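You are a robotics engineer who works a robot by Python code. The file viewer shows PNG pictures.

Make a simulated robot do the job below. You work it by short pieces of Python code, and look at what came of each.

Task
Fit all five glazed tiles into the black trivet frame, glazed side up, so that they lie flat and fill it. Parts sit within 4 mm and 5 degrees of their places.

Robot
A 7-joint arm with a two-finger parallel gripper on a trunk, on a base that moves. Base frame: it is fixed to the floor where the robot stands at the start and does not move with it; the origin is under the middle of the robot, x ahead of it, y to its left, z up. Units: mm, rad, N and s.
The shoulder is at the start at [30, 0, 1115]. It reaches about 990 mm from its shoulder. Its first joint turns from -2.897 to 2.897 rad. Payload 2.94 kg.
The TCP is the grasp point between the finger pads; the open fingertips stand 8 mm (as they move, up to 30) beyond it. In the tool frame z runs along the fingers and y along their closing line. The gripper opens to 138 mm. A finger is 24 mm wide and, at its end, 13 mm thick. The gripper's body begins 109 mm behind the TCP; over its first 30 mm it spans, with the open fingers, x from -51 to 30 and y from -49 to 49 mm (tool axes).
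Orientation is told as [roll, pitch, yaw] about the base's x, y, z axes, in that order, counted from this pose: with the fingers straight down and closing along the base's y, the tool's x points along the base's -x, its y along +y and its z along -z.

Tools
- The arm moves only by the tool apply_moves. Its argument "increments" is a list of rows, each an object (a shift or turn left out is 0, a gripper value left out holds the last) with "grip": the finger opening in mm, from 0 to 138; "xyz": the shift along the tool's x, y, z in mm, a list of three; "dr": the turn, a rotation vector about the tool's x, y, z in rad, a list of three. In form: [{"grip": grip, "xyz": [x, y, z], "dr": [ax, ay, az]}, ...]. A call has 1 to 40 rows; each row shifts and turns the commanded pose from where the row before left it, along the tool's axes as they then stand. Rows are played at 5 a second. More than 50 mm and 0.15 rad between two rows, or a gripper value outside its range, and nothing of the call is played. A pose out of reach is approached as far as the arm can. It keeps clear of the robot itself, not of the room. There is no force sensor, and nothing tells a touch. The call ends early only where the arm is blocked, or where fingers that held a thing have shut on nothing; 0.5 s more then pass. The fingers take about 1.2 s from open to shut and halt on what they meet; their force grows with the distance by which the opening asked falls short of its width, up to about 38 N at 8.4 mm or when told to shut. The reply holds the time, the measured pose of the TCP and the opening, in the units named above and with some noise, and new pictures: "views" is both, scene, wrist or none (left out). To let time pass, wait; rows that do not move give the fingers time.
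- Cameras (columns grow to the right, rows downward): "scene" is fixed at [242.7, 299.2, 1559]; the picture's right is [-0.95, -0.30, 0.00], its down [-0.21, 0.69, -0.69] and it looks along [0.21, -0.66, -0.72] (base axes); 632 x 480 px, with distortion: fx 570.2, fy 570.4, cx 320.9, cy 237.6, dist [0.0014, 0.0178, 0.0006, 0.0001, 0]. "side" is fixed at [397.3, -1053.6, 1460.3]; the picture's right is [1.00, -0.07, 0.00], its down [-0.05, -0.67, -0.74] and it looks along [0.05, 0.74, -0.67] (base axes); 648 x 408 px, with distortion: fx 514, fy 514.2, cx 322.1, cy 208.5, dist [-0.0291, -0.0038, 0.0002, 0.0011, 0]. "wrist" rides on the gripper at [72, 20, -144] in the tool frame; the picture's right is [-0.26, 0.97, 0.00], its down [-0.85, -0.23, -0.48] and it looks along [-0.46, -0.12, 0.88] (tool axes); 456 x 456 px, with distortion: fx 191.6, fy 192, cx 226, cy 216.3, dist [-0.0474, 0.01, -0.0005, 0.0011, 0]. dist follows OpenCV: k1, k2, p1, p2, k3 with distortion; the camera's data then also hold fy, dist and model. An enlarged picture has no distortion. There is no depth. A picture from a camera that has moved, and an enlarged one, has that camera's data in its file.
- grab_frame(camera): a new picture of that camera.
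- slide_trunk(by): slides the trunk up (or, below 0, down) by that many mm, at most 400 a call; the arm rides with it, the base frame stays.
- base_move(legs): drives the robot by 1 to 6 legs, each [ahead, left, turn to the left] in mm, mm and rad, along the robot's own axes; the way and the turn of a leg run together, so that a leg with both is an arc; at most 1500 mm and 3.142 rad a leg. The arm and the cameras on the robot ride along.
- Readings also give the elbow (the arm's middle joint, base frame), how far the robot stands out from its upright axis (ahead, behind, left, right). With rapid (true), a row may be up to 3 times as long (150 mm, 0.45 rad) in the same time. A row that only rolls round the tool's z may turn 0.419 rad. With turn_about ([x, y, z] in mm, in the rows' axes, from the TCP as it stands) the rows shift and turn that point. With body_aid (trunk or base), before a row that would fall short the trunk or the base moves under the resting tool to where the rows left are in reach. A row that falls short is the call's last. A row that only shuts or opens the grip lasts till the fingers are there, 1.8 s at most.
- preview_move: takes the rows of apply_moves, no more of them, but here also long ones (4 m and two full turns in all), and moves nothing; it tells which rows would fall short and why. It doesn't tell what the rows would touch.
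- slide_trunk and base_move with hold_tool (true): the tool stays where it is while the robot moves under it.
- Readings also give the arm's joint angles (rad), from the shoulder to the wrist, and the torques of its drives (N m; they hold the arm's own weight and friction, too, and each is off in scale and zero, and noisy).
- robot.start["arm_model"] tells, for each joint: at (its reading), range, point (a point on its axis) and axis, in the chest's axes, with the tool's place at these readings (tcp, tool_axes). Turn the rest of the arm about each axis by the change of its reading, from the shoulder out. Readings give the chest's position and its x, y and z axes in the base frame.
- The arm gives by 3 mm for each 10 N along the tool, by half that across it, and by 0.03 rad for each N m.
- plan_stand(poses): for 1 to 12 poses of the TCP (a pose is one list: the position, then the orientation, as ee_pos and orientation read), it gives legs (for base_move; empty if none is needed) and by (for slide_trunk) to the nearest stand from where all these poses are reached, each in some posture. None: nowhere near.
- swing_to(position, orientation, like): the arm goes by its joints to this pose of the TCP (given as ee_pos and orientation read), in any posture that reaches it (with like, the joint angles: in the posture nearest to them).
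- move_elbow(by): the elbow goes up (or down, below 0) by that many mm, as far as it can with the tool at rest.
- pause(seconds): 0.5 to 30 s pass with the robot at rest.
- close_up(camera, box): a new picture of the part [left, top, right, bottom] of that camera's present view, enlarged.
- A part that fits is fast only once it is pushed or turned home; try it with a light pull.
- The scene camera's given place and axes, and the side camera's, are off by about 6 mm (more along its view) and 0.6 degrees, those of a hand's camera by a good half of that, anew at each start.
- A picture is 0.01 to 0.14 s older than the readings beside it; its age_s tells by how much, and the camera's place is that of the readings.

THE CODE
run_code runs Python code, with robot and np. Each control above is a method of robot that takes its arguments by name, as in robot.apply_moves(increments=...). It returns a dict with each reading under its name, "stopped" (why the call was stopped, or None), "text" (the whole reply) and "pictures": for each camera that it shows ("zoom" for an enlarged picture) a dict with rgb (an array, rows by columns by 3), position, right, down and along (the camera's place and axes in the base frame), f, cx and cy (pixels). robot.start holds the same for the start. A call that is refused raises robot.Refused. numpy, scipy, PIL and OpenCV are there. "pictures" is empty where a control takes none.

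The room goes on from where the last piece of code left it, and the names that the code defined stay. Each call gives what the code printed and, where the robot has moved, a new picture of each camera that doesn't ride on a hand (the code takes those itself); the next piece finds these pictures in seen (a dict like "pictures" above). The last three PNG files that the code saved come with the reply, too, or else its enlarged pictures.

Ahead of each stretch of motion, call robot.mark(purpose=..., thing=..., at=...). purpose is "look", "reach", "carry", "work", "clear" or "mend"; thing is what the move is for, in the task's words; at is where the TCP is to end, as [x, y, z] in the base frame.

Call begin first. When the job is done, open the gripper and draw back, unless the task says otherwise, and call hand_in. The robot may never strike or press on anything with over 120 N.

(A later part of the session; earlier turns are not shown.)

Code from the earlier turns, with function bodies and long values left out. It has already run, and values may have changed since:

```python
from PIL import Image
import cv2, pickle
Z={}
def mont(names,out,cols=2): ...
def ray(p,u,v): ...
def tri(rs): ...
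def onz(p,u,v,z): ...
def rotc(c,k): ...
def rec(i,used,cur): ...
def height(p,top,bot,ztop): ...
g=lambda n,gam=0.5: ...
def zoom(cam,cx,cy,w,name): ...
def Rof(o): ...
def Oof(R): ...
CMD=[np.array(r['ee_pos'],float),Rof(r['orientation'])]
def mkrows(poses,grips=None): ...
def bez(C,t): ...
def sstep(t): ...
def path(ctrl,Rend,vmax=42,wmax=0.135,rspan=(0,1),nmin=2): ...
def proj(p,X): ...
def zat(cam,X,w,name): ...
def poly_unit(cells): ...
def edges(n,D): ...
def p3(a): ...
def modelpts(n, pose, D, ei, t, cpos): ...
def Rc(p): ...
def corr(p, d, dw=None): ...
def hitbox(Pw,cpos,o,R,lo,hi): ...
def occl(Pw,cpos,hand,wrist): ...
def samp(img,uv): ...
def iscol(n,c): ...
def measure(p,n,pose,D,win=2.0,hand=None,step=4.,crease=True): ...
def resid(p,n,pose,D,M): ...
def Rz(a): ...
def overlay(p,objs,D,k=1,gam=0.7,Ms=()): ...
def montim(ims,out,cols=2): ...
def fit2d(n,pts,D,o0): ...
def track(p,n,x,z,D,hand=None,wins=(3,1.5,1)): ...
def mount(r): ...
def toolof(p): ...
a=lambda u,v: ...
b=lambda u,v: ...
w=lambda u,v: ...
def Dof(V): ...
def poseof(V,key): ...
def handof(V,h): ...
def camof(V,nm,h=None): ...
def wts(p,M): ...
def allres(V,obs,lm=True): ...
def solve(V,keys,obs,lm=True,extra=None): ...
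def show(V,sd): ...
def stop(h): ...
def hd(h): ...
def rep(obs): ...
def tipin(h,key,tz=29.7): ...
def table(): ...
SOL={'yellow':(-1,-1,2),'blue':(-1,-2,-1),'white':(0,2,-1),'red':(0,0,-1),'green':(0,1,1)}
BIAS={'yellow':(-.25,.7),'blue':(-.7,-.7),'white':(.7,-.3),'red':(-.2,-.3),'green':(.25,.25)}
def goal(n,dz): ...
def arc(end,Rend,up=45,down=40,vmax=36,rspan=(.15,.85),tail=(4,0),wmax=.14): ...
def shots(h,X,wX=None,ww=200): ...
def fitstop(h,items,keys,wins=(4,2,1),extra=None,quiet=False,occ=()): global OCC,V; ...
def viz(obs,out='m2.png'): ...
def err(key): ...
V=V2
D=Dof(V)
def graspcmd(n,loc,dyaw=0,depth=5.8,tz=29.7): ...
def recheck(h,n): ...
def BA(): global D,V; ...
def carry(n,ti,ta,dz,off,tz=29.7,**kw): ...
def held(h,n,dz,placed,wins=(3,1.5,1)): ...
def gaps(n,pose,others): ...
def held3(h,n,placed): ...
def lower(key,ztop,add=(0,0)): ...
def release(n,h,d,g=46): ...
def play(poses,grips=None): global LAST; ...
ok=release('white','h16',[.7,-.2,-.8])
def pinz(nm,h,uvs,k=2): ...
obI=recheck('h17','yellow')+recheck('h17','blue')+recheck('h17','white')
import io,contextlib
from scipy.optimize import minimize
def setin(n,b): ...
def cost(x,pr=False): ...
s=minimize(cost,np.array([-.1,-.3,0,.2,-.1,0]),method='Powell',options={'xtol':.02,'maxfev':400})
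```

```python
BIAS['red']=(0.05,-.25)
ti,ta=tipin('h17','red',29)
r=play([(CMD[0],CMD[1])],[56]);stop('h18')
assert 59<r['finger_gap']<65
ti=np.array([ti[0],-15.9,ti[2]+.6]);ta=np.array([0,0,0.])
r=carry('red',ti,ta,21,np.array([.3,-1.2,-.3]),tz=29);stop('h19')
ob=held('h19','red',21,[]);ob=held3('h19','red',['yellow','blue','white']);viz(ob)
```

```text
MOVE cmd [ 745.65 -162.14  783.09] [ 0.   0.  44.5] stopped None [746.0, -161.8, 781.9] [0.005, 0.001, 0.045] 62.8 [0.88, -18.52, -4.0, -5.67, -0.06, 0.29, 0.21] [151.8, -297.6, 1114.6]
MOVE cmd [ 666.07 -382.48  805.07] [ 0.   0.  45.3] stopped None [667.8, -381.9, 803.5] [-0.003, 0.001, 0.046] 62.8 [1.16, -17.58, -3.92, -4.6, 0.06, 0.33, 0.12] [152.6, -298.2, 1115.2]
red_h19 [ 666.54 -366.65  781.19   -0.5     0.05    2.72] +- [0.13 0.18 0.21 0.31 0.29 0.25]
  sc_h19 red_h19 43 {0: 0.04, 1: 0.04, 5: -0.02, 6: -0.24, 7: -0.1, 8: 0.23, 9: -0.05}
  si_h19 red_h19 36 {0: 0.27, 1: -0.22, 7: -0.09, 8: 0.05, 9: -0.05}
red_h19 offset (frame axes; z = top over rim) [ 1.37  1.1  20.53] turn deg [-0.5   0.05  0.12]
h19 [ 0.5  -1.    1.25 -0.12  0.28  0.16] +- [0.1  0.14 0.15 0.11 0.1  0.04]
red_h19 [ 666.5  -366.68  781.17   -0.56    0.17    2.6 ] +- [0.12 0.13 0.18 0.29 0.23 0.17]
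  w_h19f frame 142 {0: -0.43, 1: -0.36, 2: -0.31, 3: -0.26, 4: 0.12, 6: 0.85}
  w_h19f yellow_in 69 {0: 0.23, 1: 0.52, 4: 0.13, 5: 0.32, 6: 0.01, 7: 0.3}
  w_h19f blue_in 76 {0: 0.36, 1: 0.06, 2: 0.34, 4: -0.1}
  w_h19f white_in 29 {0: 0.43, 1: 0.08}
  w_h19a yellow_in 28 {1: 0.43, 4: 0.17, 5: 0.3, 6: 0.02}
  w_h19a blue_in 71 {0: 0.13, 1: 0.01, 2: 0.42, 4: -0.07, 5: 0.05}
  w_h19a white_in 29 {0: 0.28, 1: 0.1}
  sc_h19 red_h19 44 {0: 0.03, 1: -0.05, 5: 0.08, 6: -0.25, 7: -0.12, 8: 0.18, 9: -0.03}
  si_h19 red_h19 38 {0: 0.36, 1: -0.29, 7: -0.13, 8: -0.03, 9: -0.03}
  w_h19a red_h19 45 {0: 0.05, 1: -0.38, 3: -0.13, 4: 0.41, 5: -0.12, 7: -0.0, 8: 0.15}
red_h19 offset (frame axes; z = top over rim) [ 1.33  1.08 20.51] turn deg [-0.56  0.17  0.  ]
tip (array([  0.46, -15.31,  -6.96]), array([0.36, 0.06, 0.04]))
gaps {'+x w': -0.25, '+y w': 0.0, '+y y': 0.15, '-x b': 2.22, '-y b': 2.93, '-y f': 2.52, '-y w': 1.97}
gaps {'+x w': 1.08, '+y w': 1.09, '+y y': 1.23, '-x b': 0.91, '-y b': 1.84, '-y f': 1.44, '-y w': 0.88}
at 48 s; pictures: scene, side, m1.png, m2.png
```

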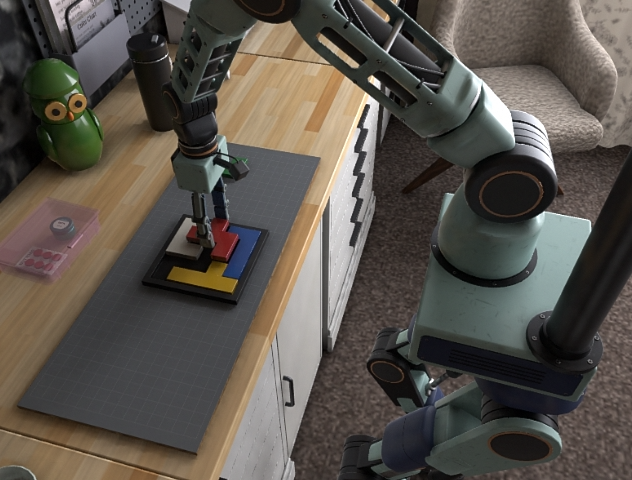

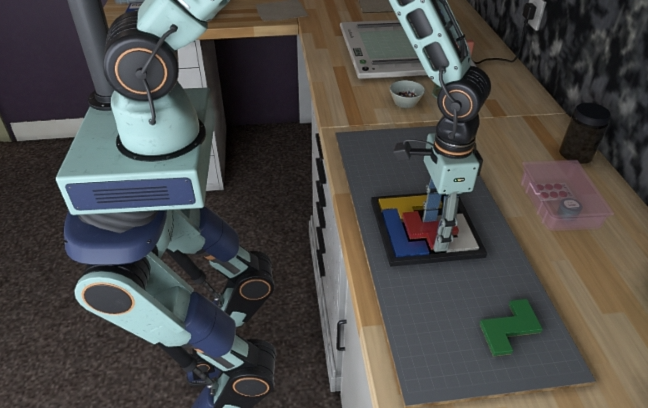

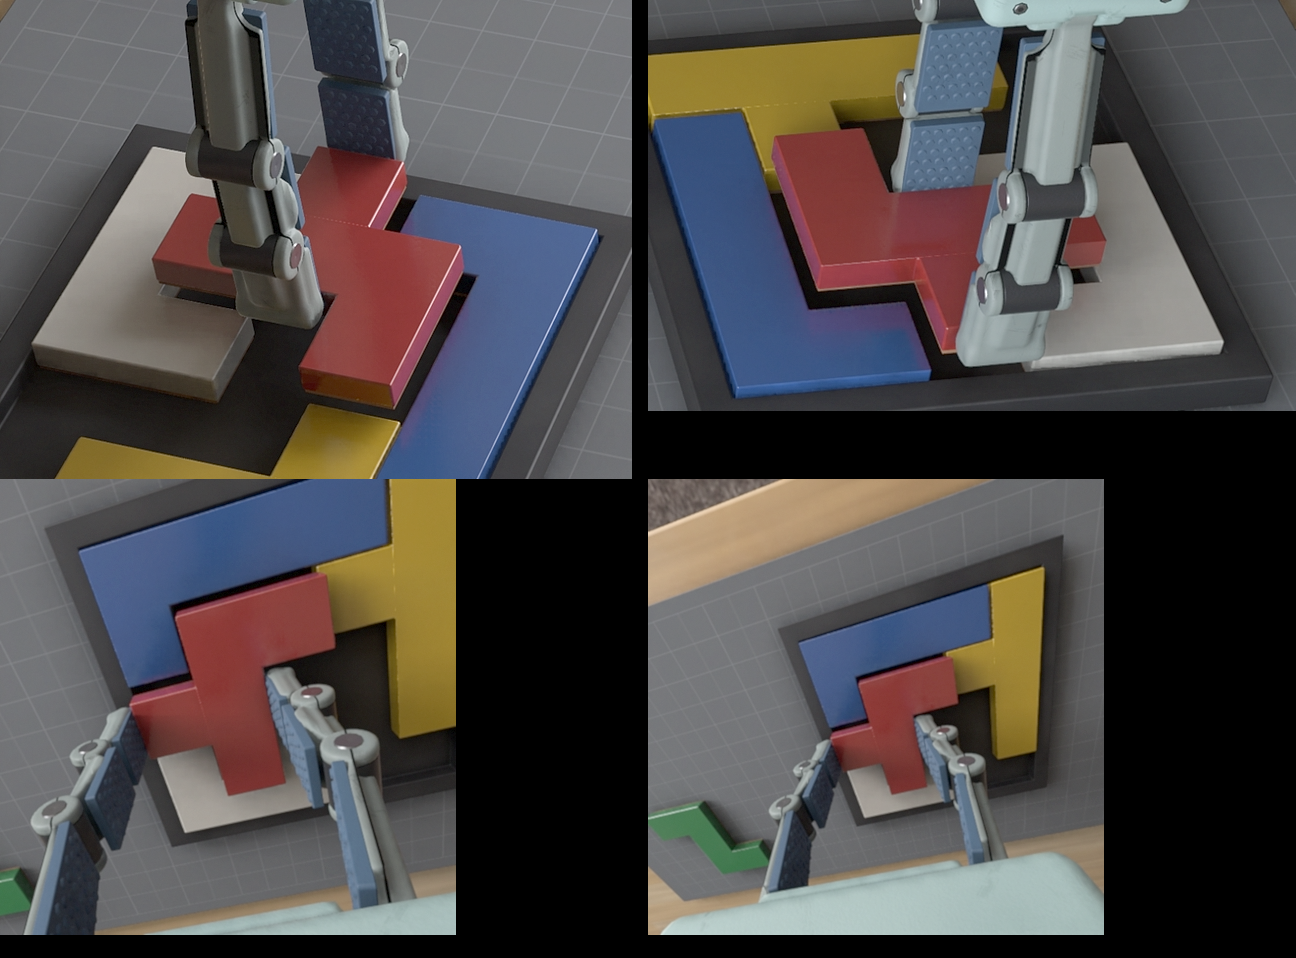

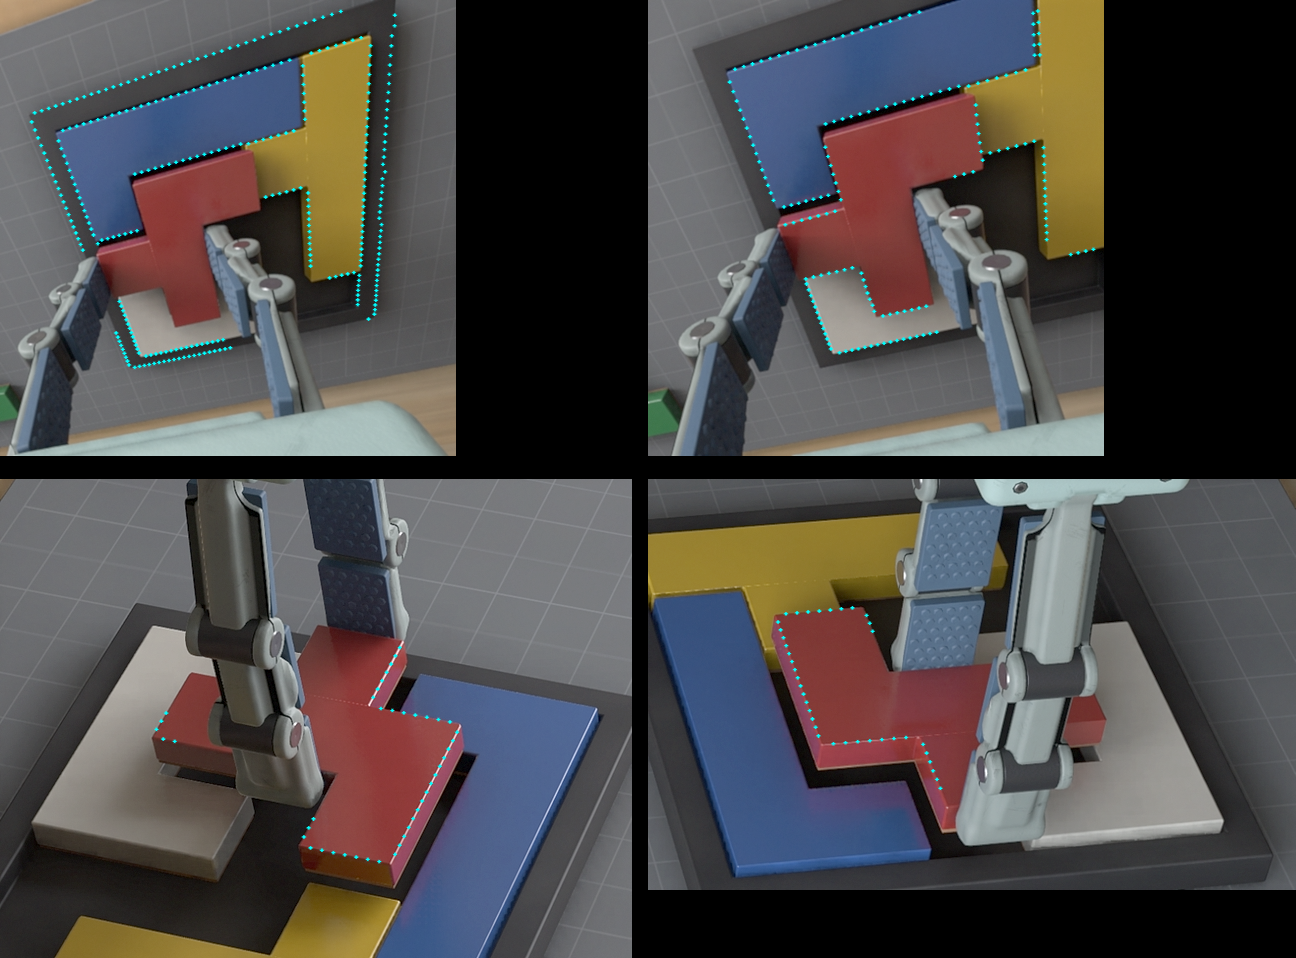

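```python
ps=lower('red_h19',17.6);r=play([(ps[0][0]+[0,0,-1],ps[0][1]),ps[-1]]);stop('h20')
PL=['yellow','blue','white']
def quick(h,n,dz,placed):
    with contextlib.redirect_stdout(io.StringIO()):
        held(h,n,dz,[],wins=(2,1,.8))
    err(n+'_'+h)
    with contextlib.redirect_stdout(io.StringIO()):
        ob=held3(h,n,placed)
    err(n+'_'+h);print('tip',tipin(h,n+'_'+h));return gaps(n,poseof(V,n+'_'+h),[m+'_in' for m in placed])
g=quick('h20','red',17.6,PL)
if min(g.values())>.4:
    r=play(lower('red_h20',6.9));stop('h21');g=quick('h21','red',7,PL)
```

```text
red_h19 offset (frame axes; z = top over rim) [ 1.33  1.08 20.51] turn deg [-0.56  0.17  0.  ]
MOVE cmd [ 664.79 -383.63  802.16] [ 0.   0.  45.3] stopped None [665.5, -381.7, 801.1] [-0.003, 0.001, 0.046] 62.8 [0.54, -17.28, -4.03, -5.07, -0.01, 0.31, 0.24] [152.6, -298.1, 1115.2]
red_h20 offset (frame axes; z = top over rim) [ 0.16  0.12 17.92] turn deg [-0.48  0.    0.13]
red_h20 offset (frame axes; z = top over rim) [ 0.14  0.19 17.82] turn deg [-0.44  0.17  0.15]
tip (array([  0.34, -15.42,  -6.9 ]), array([ 0.25, -0.02, -0.11]))
gaps {'+x w': 0.83, '+y w': 0.78, '+y y': 1.08, '-x b': 0.93, '-y b': 1.91, '-y f': 1.59, '-y w': 1.13}
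red_h20 offset (frame axes; z = top over rim) [ 0.14  0.19 17.82] turn deg [-0.44  0.17  0.15]
MOVE cmd [ 664.61 -383.83  791.23] [ 0.   0.  42.7] stopped None [665.9, -384.2, 791.0] [-0.001, 0.001, 0.046] 62.8 [0.61, -16.87, -3.95, -4.42, -0.05, 0.14, 0.28] [152.5, -298.1, 1115.2]
red_h21 offset (frame axes; z = top over rim) [-0.4  -0.8   7.85] turn deg [-0.38 -0.21  0.04]
red_h21 offset (frame axes; z = top over rim) [-0.37 -0.76  7.82] turn deg [-0.39 -0.06 -0.02]
tip (array([  0.54, -15.38,  -6.96]), array([0.2 , 0.26, 0.06]))
gaps {'+x w': 1.44, '+y w': 1.85, '+y y': 1.98, '-x b': 0.56, '-y b': 1.1, '-y f': 0.68, '-y w': 0.11}
at 50 s; pictures: scene, side, m1.png
```

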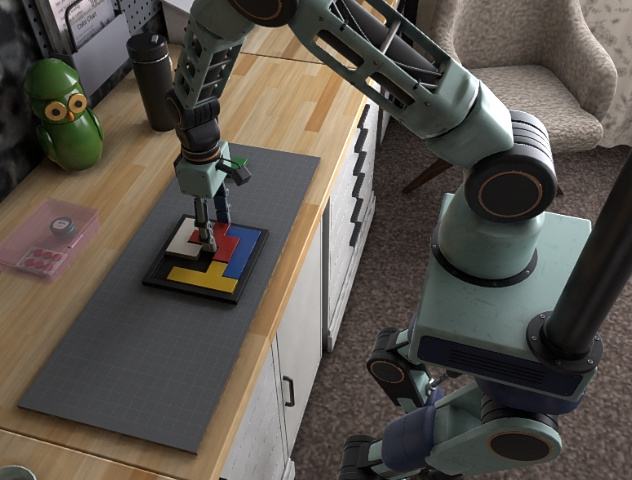

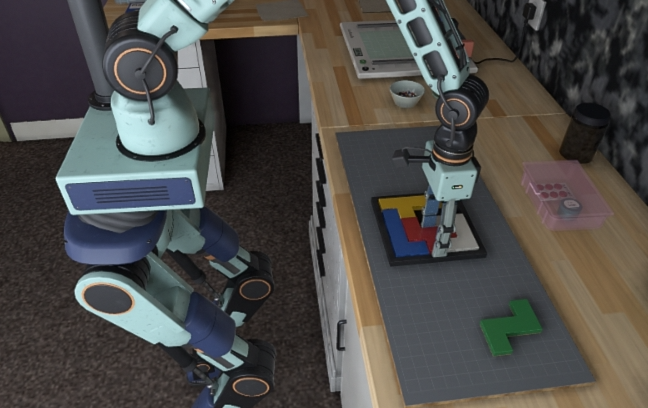

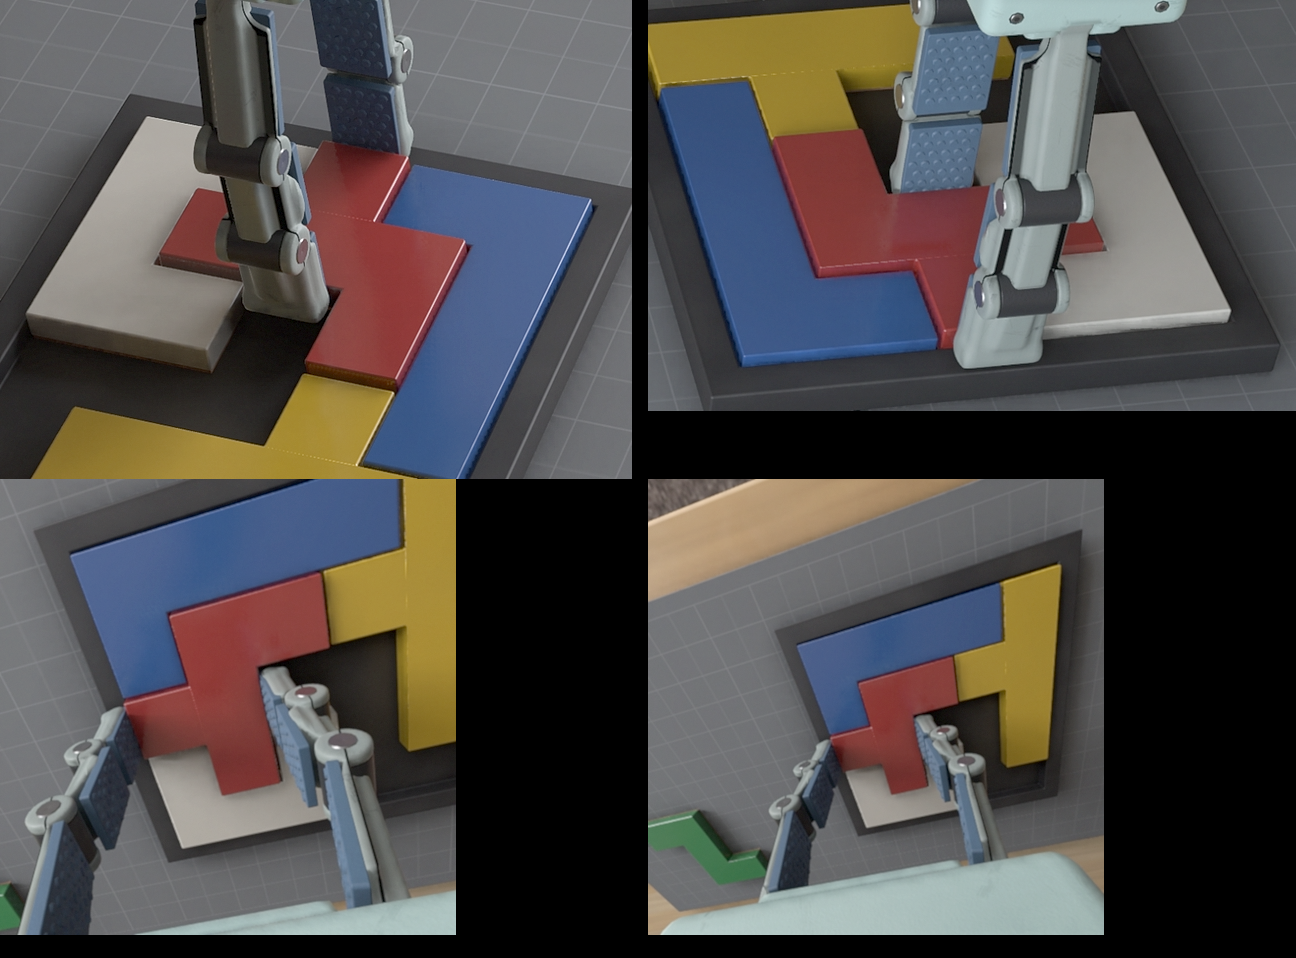

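```python
ok=release('red','h22',[0,0,0],g=74)
if ok:
    OFF=np.array([.9,-.4,-1.0])
    end,Re=graspcmd('green',(0,0),depth=5.7)
    robot.mark(purpose='reach',thing='green tile',at=[float(v) for v in end])
    ps=arc(end,Re,up=45,down=55);n=len(ps)
    t=robot.preview_move(increments=mkrows(ps))['text'];assert t.startswith('every row'),t
    r=play(ps,[None]*5+[66,59,52,46]+[None]*(n-9));stop('h23')
    to,tR=poseof(V,'green');shots('h23',to,ww=200)
    zat('wrist',poseof(V,'frame')[0],200,'w_h23f')
    obI=sum([recheck('h23',n) for n in('yellow','blue','white','red')],[])
    obs=fitstop('h23',[('w_h23a','green'),('w_h23f','frame'),('w_h23f','white_in'),('w_h23f','blue_in')],['h23'],occ=['yellow_in','blue_in','white_in','red_in']);print(tipin('h23','green'))
    viz(obI[4:])
```

```text
MOVE cmd [ 664.61 -383.83  791.23] [ 0.   0.  42.7] stopped None [665.4, -384.4, 790.9] [-0.003, 0.001, 0.046] 74.4 [0.56, -16.22, -3.35, -5.09, -0.08, 0.36, 0.28] [152.5, -298.2, 1115.2]
red_h22 [ 664.61 -368.58  765.05    0.64    0.11    2.75] +- [0.14 0.18 0.17 0.32 0.33 0.22]
  sc_h22 red_h22 48 {0: 0.09, 1: -0.42, 2: 0.09, 3: 0.61, 5: 0.09, 6: 0.21, 7: -0.08, 8: 0.99, 9: -0.09}
  si_h22 red_h22 44 {0: 0.93, 1: 0.14, 6: -0.42, 7: 0.08, 8: 0.85, 9: 0.35}
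red_h22 offset (frame axes; z = top over rim) [-0.64 -0.73  4.4 ] turn deg [0.64 0.11 0.16]
red_h22 offset (frame axes; z = top over rim) [-0.64 -0.73  4.4 ] turn deg [0.64 0.11 0.16]
MOVE cmd [ 748.43 -581.12  784.79] [ 0.   0.  43.1] stopped None [748.8, -581.1, 783.2] [0.0, -0.003, 0.044] 45.9 [0.46, -21.02, -3.8, -6.08, -0.03, 0.22, 0.21] [152.9, -298.0, 1114.9]
yellow_in [ 629.09 -273.71  -87.7 ] +- [0.08 0.07 0.1 ]
  sc_h23yellow yellow_in 88 {0: -0.0, 1: 0.15, 2: 0.04, 3: -0.17, 4: 0.02, 5: 0.14, 6: 0.09, 7: 0.33}
  si_h23yellow yellow_in 86 {0: 0.58, 1: 0.76, 2: 0.24, 3: 1.09, 4: 0.01, 5: 0.28, 6: 0.12, 7: 0.09}
yellow_in offset (frame axes; z = top over rim) [ 0.25 -0.65  4.24] turn deg [ 0.   0.  -0.3]
blue_in [ 602.45 -371.22  -87.4 ] +- [0.06 0.12 0.09]
  sc_h23blue blue_in 80 {0: 0.89, 1: 0.2, 2: 0.12, 3: 0.82, 4: 0.03, 5: 0.23}
  si_h23blue blue_in 54 {0: 1.38, 1: 0.4, 2: 0.09, 3: 0.47, 4: 0.01}
blue_in offset (frame axes; z = top over rim) [ 1.45 -0.11  4.24] turn deg [ 0.  0. -0.]
white_in [ 728.79 -364.91    2.68] +- [0.07 0.1  0.14]
  sc_h23white white_in 89 {0: -0.11, 1: 0.1, 2: 0.14, 3: -0.06, 4: -0.44, 5: 0.02, 6: -0.11, 7: 0.16}
  si_h23white white_in 63 {0: -0.12, 1: -0.03, 2: -0.16, 3: 0.34, 4: 0.64, 5: 0.26, 6: -0.32, 7: 0.34}
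white_in offset (frame axes; z = top over rim) [-0.58  0.32  4.24] turn deg [0.   0.   0.08]
red_in [ 664.8  -368.58    2.59] +- [0.1  0.1  0.17]
  sc_h23red red_in 72 {0: 0.1, 1: -0.31, 2: -0.29, 4: 0.73, 6: 0.21, 7: 0.14, 8: 0.41, 9: -0.18}
  si_h23red red_in 61 {0: 0.91, 1: 0.32, 2: -0.19, 4: 0.92, 6: -0.1, 7: -0.05, 9: 0.4}
red_in offset (frame axes; z = top over rim) [-0.46 -0.74  4.24] turn deg [ 0.  0. -0.]
h23 [ 0.91  1.42  2.18 -0.42 -0.07 -0.11] +- [0.33 0.19 0.39 0.2  0.14 0.11]
  w_h23a green 49 {0: 0.11, 1: -0.34, 2: -0.03, 3: -0.06, 5: 0.26, 6: -0.18}
  w_h23f frame 70 {0: 0.65, 1: 0.06, 4: 0.62}
  w_h23f white_in 23 {0: 0.31, 1: -0.02}
  w_h23f blue_in 2 {1: 0.85}
(array([-0.47,  0.25, -5.85]), array([-0.42, -0.02, -0.11]))
at 54 s; pictures: scene, side, m1.png, m2.png
```

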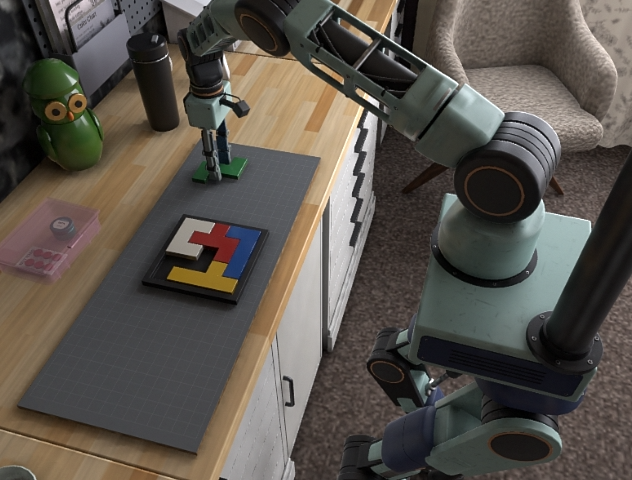

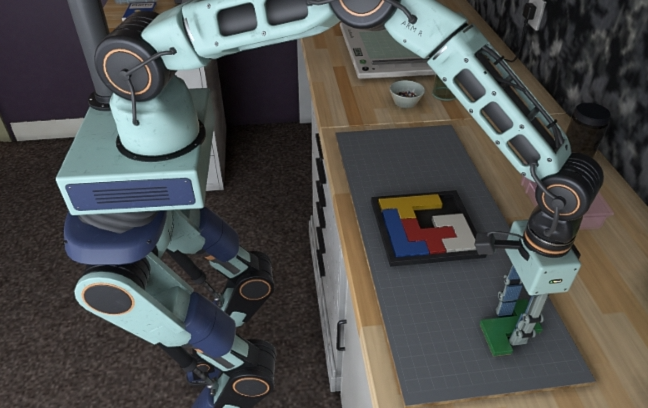

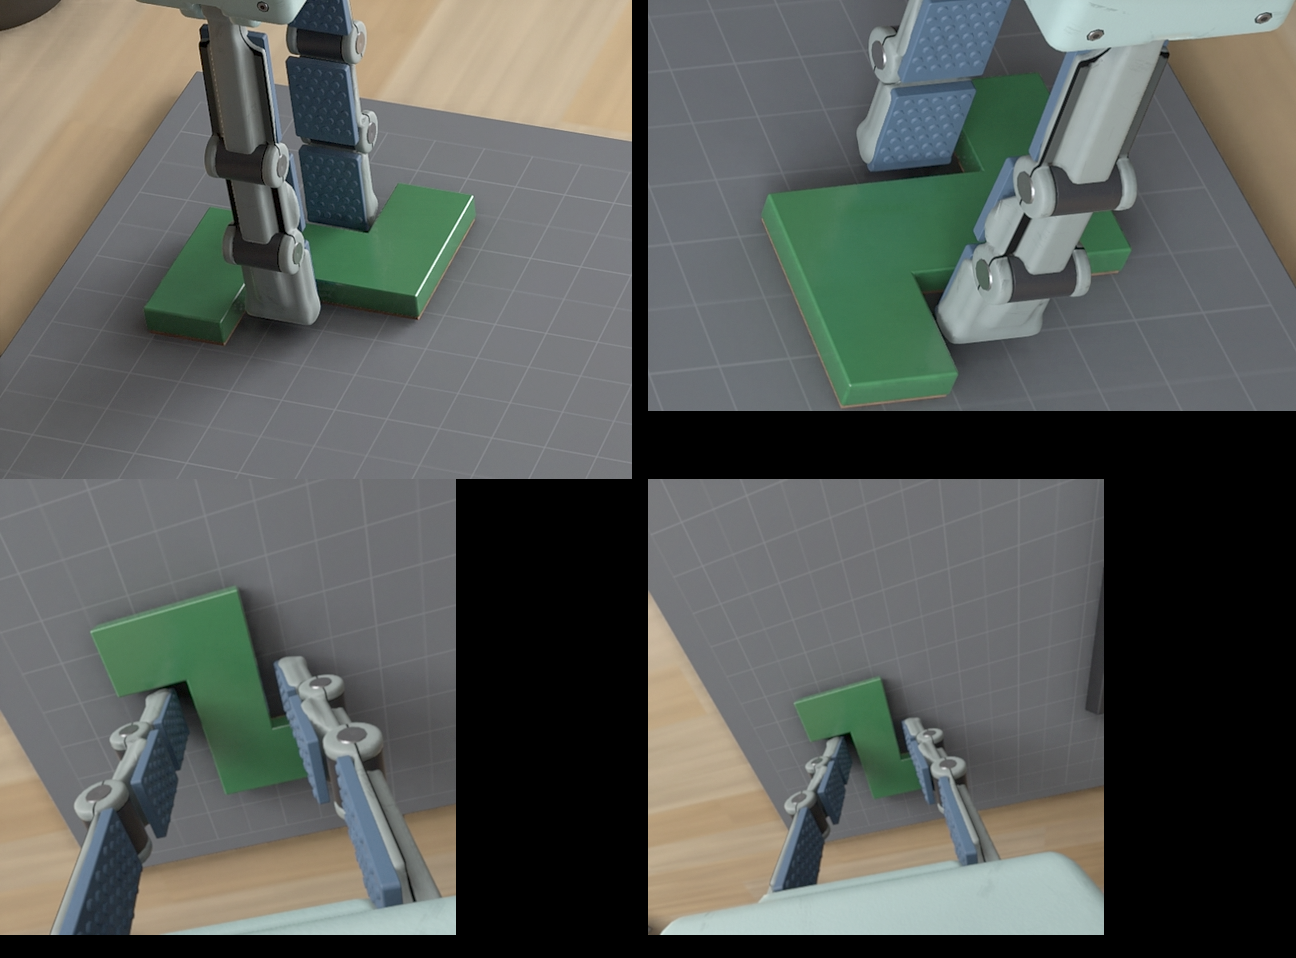

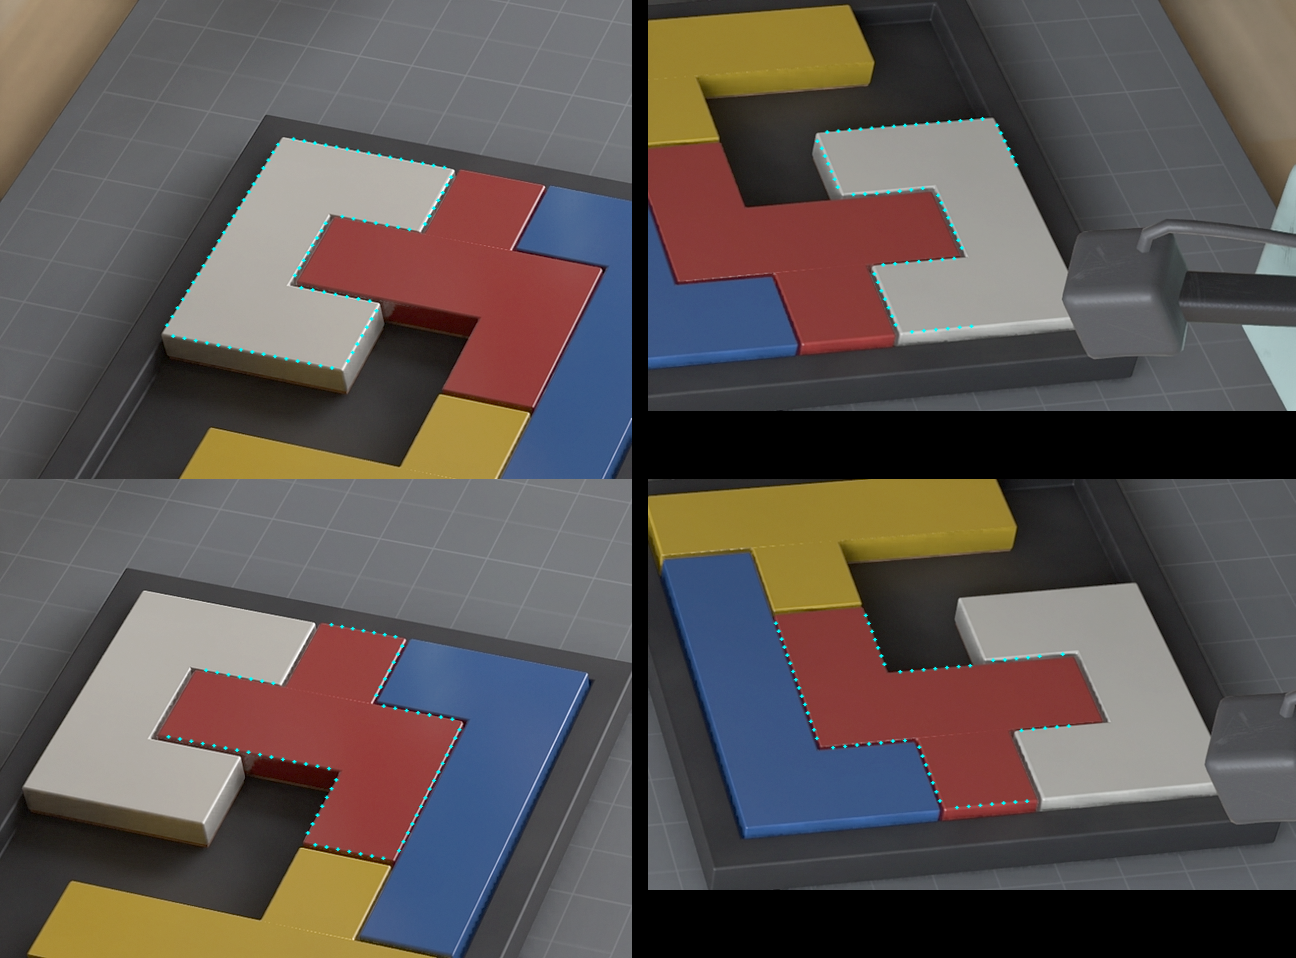

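```python
a=Z['sc_h17blue']['rgb'].mean(2).astype(np.float32);b=Z['sc_h23blue']['rgb'].mean(2).astype(np.float32)
print('blue corner shift px',cv2.phaseCorrelate(a[95:200,380:490],b[95:200,380:490])[0],Z['sc_h23blue']['cx']-Z['sc_h17blue']['cx'],Z['sc_h23blue']['cy']-Z['sc_h17blue']['cy'])
V['blue_in']=np.array([601.45,-371.42,np.radians(-87.87)])
BIAS['green']=(.1,-.25)
ti,ta=tipin('h23','green')
r=play([(CMD[0],CMD[1])],[24]);stop('h24')
assert 27<r['finger_gap']<33
ti=np.array([ti[0],0,ti[2]+.6]);ta=np.array([0,0,0.])
r=carry('green',ti,ta,21,np.array([.4,-.8,-.2]));stop('h25')
PL=['yellow','blue','white','red']
ob=held('h25','green',21,[]);ob=held3('h25','green',PL);viz(ob)
```

```text
blue corner shift px (0.7295774017031036, 0.005076868975137927) 0.8999999999999773 0.0
MOVE cmd [ 748.43 -581.12  784.79] [ 0.   0.  43.1] stopped None [748.9, -581.0, 782.9] [-0.001, -0.003, 0.044] 30.9 [0.49, -21.46, -4.38, -6.59, -0.06, 0.48, 0.31] [152.9, -298.1, 1114.9]
MOVE cmd [ 693.27 -302.1   806.31] [ 0.   0.  45.3] stopped None [691.6, -301.8, 805.8] [0.0, -0.001, 0.044] 30.9 [0.58, -18.25, -4.41, -5.66, -0.04, 0.41, 0.27] [152.9, -298.1, 1114.8]
green_h25 [ 693.1  -303.34  782.49    0.01   -0.1     2.48] +- [0.13 0.14 0.16 0.29 0.21 0.23]
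  sc_h25 green_h25 51 {0: -0.01, 1: -0.13, 3: 0.08, 4: -0.07, 5: 0.12, 6: -0.17, 7: -0.02}
  si_h25 green_h25 44 {0: -0.16, 1: -0.03, 2: -0.35, 3: -0.14, 6: -0.11, 7: -0.14}
green_h25 offset (frame axes; z = top over rim) [-1.07 -0.41 21.84] turn deg [ 0.01 -0.1  -0.12]
h25 [ 1.39 -0.82  0.01 -0.28  0.24 -0.06] +- [0.14 0.15 0.23 0.13 0.13 0.05]
green_h25 [ 693.08 -303.29  782.46    0.05    0.01    2.43] +- [0.14 0.12 0.16 0.28 0.22 0.21]
  w_h25f frame 118 {0: -0.37, 1: -0.94, 2: -0.37, 3: -0.19}
  w_h25f yellow_in 63 {0: 0.17, 1: 0.15, 2: 0.25, 3: 0.17, 4: 0.93, 5: 0.14, 7: 0.2}
  w_h25f blue_in 60 {0: 0.52, 1: -0.03, 2: 0.79, 3: 0.86}
  w_h25f white_in 29 {0: 0.19, 4: 0.02, 6: 0.07, 7: 0.88}
  w_h25f red_in 50 {0: 0.16, 2: -0.04, 3: 0.94, 4: 0.55, 7: 1.07, 9: 0.33}
  w_h25a yellow_in 42 {1: 0.13, 2: 0.12, 3: 0.05, 4: 0.93, 5: 0.14, 7: 0.17}
  w_h25a blue_in 8 {2: 0.85, 3: 0.9}
  w_h25a white_in 29 {0: 0.08, 4: -0.08, 6: 0.06, 7: 0.77}
  w_h25a red_in 45 {0: 0.14, 2: -0.12, 3: 1.07, 4: 0.54, 7: 1.09, 9: 0.24}
  sc_h25 green_h25 52 {0: 0.05, 1: -0.08, 3: 0.16, 4: -0.14, 5: 0.11, 6: -0.22, 7: -0.01}
  si_h25 green_h25 42 {0: -0.12, 1: 0.02, 2: -0.45, 3: -0.05, 6: -0.26, 7: -0.13}
  w_h25a green_h25 26 {0: 0.11, 1: -0.37, 2: -0.59, 3: -0.91, 6: 0.25}
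green_h25 offset (frame axes; z = top over rim) [-1.08 -0.36 21.81] turn deg [ 0.06  0.01 -0.17]
tip (array([-0.29,  0.28, -7.17]), array([-0.31,  0.18,  0.05]))
gaps {'+x f': 2.53, '+x w': 2.07, '+y f': 2.34, '+y y': 1.29, '-x r': 0.28, '-x y': 0.07, '-y r': 1.42, '-y w': 0.45}
gaps {'+x f': 1.59, '+x w': 0.94, '+y f': 1.94, '+y y': 0.88, '-x r': 1.5, '-x y': 1.02, '-y r': 1.73, '-y w': 0.94}
at 58 s; pictures: scene, side, m1.png, m2.png
```

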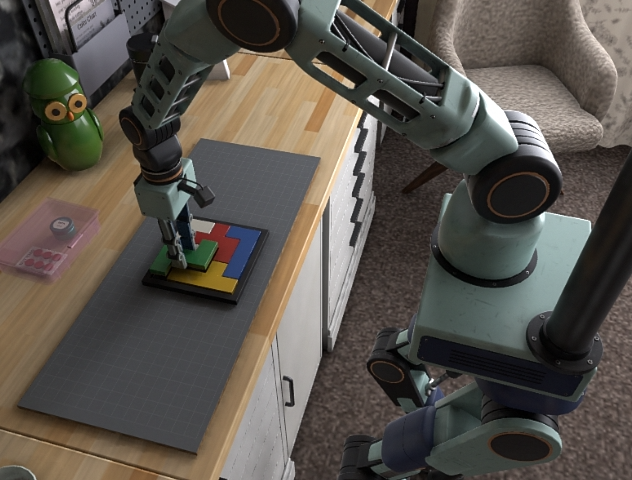

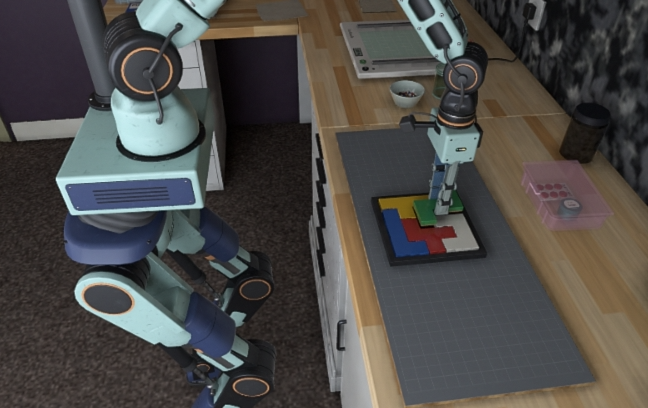

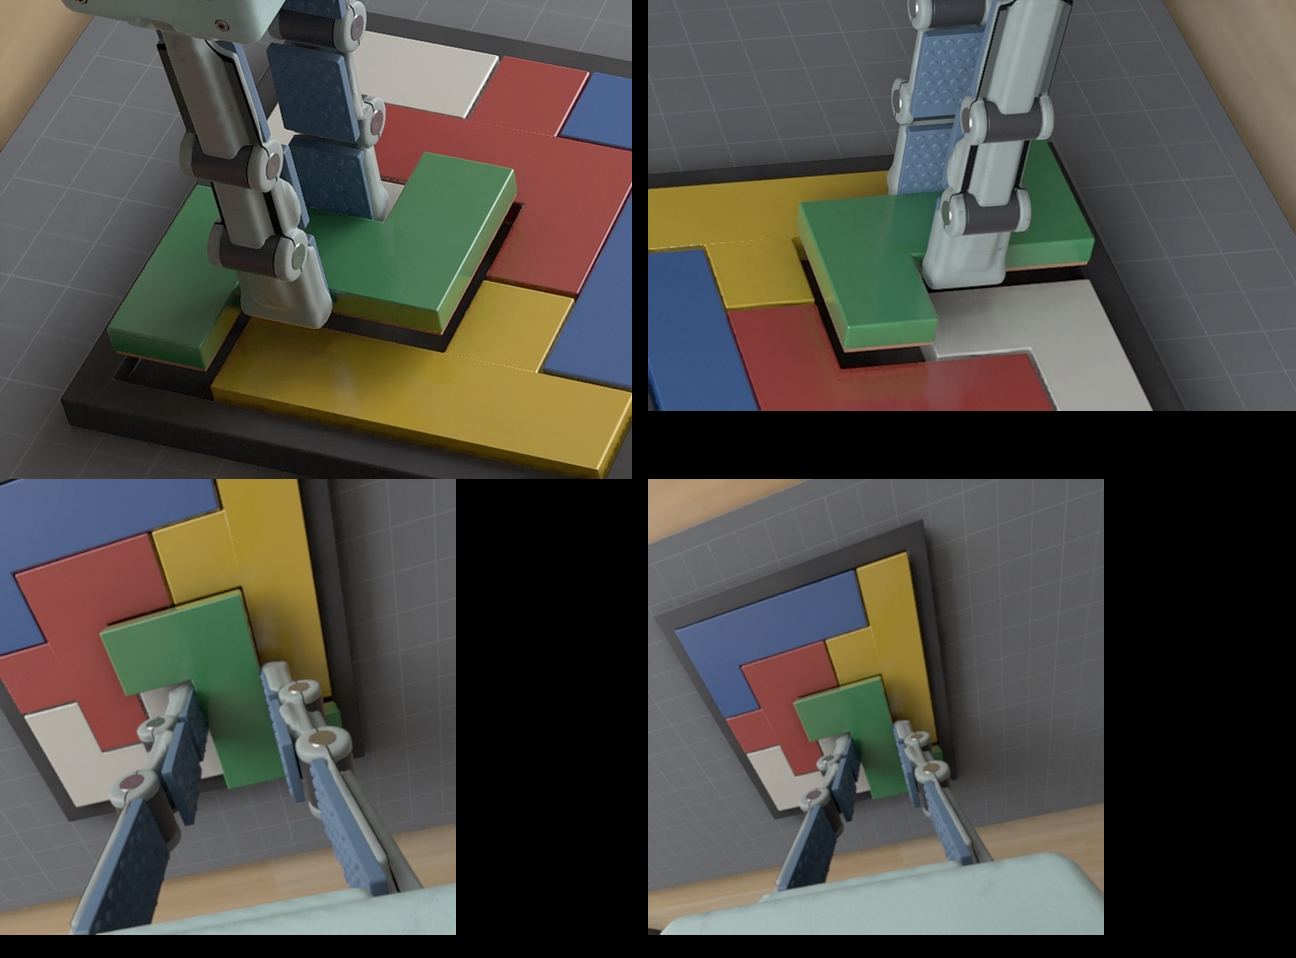

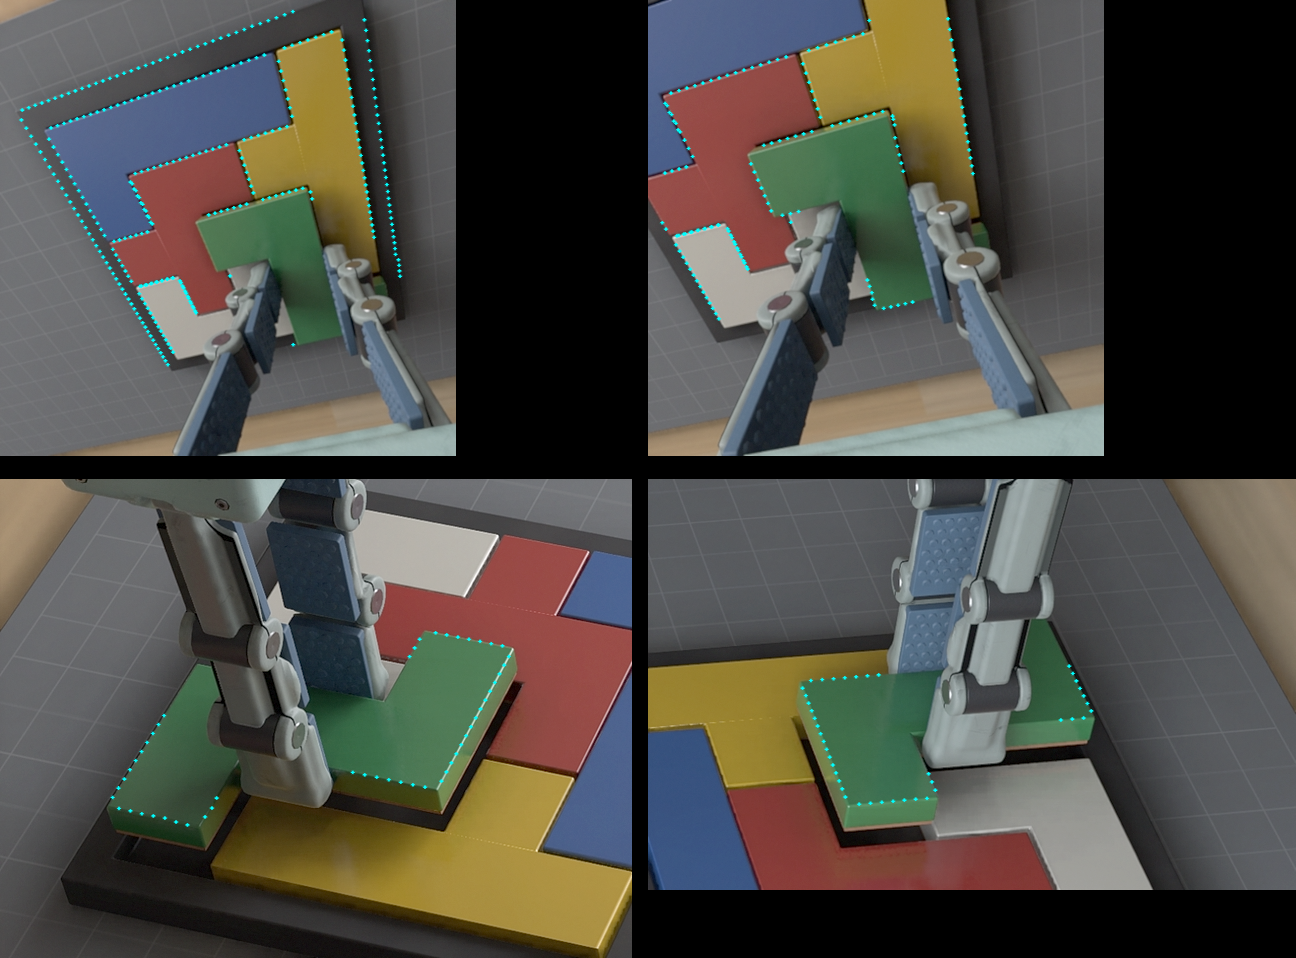

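```python
zs=[]
for a,b in (((298,260),(899-648,102)),((378,122),(948-648,213))):
    X,e=tri([ray(camof(V,'sc_h25'),*a),ray(camof(V,'si_h25'),*b)]);zs.append(V['green_h25'][2]-(X[2]-36.7));print(X,e,'tip depth',zs[-1])
dep=float(np.clip(np.mean(zs),5,7.2))
ps=lower('green_h25',17.4);r=play([(ps[0][0]+[0,0,-1.5],ps[0][1]),ps[-2],ps[-1]]);stop('h26')
g=quick('h26','green',17.6,PL)
if min(g.values())>.4:
    e,rv=err('green_h26')
    r=play(lower('green_h26',4.3+dep+.3,add=tuple(e[:2]*.5))[1:]);stop('h27');g=quick('h27','green',5+dep,PL)
```

```text
[ 679.13 -274.48  811.01] [np.float64(0.5336638959022052), np.float64(0.5336638959020242)] tip depth 8.14704684517676
[ 681.26 -333.17  812.12] [np.float64(0.4507370232475058), np.float64(0.45073702324759496)] tip depth 7.042213723725581
green_h25 offset (frame axes; z = top over rim) [-1.08 -0.36 21.81] turn deg [ 0.06  0.01 -0.17]
MOVE cmd [ 694.34 -301.69  801.9 ] [ 0.   0.  48.2] stopped None [693.9, -301.4, 800.8] [0.0, -0.001, 0.044] 30.9 [0.3, -17.56, -4.1, -5.4, -0.09, 0.47, 0.26] [153.0, -298.1, 1114.9]
green_h26 offset (frame axes; z = top over rim) [ 0.83  0.06 17.77] turn deg [-0.11 -0.08 -0.07]
green_h26 offset (frame axes; z = top over rim) [ 0.82 -0.01 17.73] turn deg [-0.09  0.03 -0.12]
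tip (array([-0.14,  0.19, -6.95]), array([-0.06,  0.31, -0.05]))
gaps {'+x f': 0.66, '+x w': 0.15, '+y f': 1.98, '+y y': 0.92, '-x r': 2.22, '-x y': 1.94, '-y r': 1.76, '-y w': 0.84}
at 59 s; pictures: scene, side, m1.png
```

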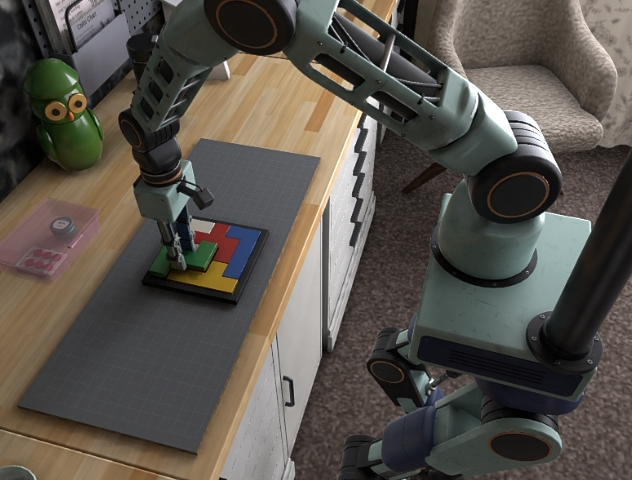

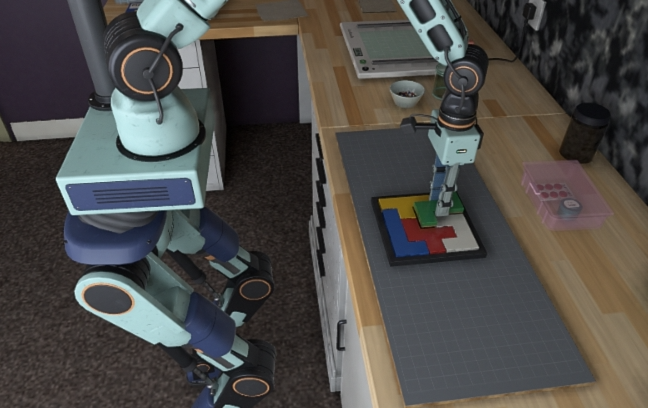

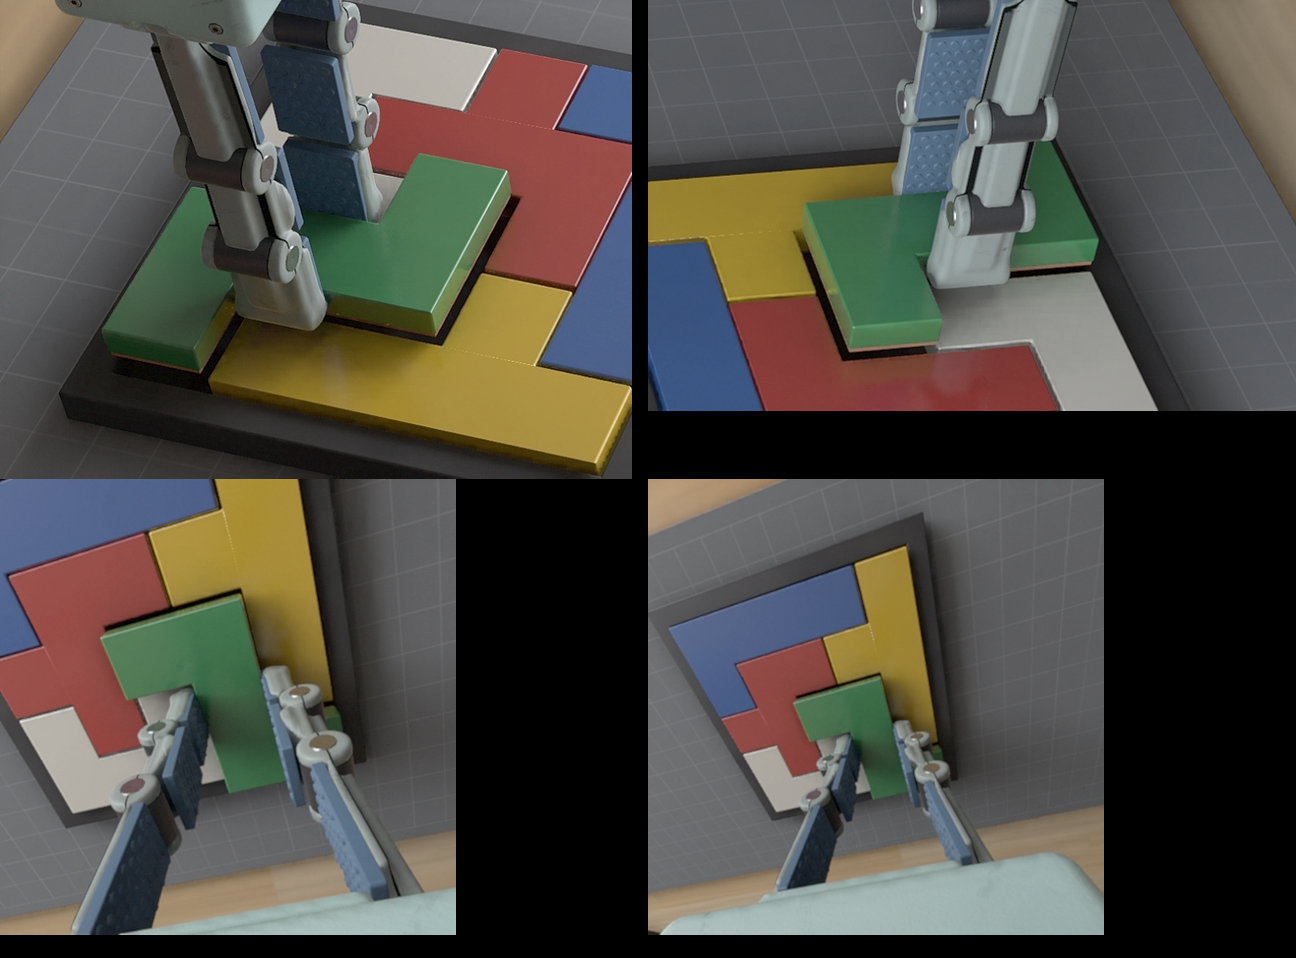

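```python
a=CMD[0].copy();fR=poseof(V,'frame')[1]
r=play([(a+fR@np.array(d),CMD[1]) for d in([-.55,0,-.5],[-.65,0,-1.6],[-.65,0,-3.4],[-.65,0,-5.1],[-.65,0,-6.0])]);stop('h27')
g=quick('h27','green',11.8,PL)
```

```text
MOVE cmd [ 693.69 -301.72  795.9 ] [ 0.   0.  48.2] stopped None [693.2, -300.8, 795.5] [0.0, -0.003, 0.044] 30.9 [1.08, -17.25, -3.64, -5.21, 0.02, 0.45, 0.15] [152.9, -298.0, 1114.9]
green_h27 offset (frame axes; z = top over rim) [ 0.    0.45 11.77] turn deg [-0.11 -0.06 -0.15]
green_h27 offset (frame axes; z = top over rim) [-0.01  0.39 11.76] turn deg [-0.07 -0.   -0.15]
tip (array([-0.15,  0.25, -6.76]), array([-0.01,  0.21, -0.04]))
gaps {'+x f': 1.47, '+x w': 0.99, '+y f': 1.59, '+y y': 0.53, '-x r': 1.37, '-x y': 1.13, '-y r': 2.17, '-y w': 1.22}
at 60 s; pictures: scene, side, m1.png
```

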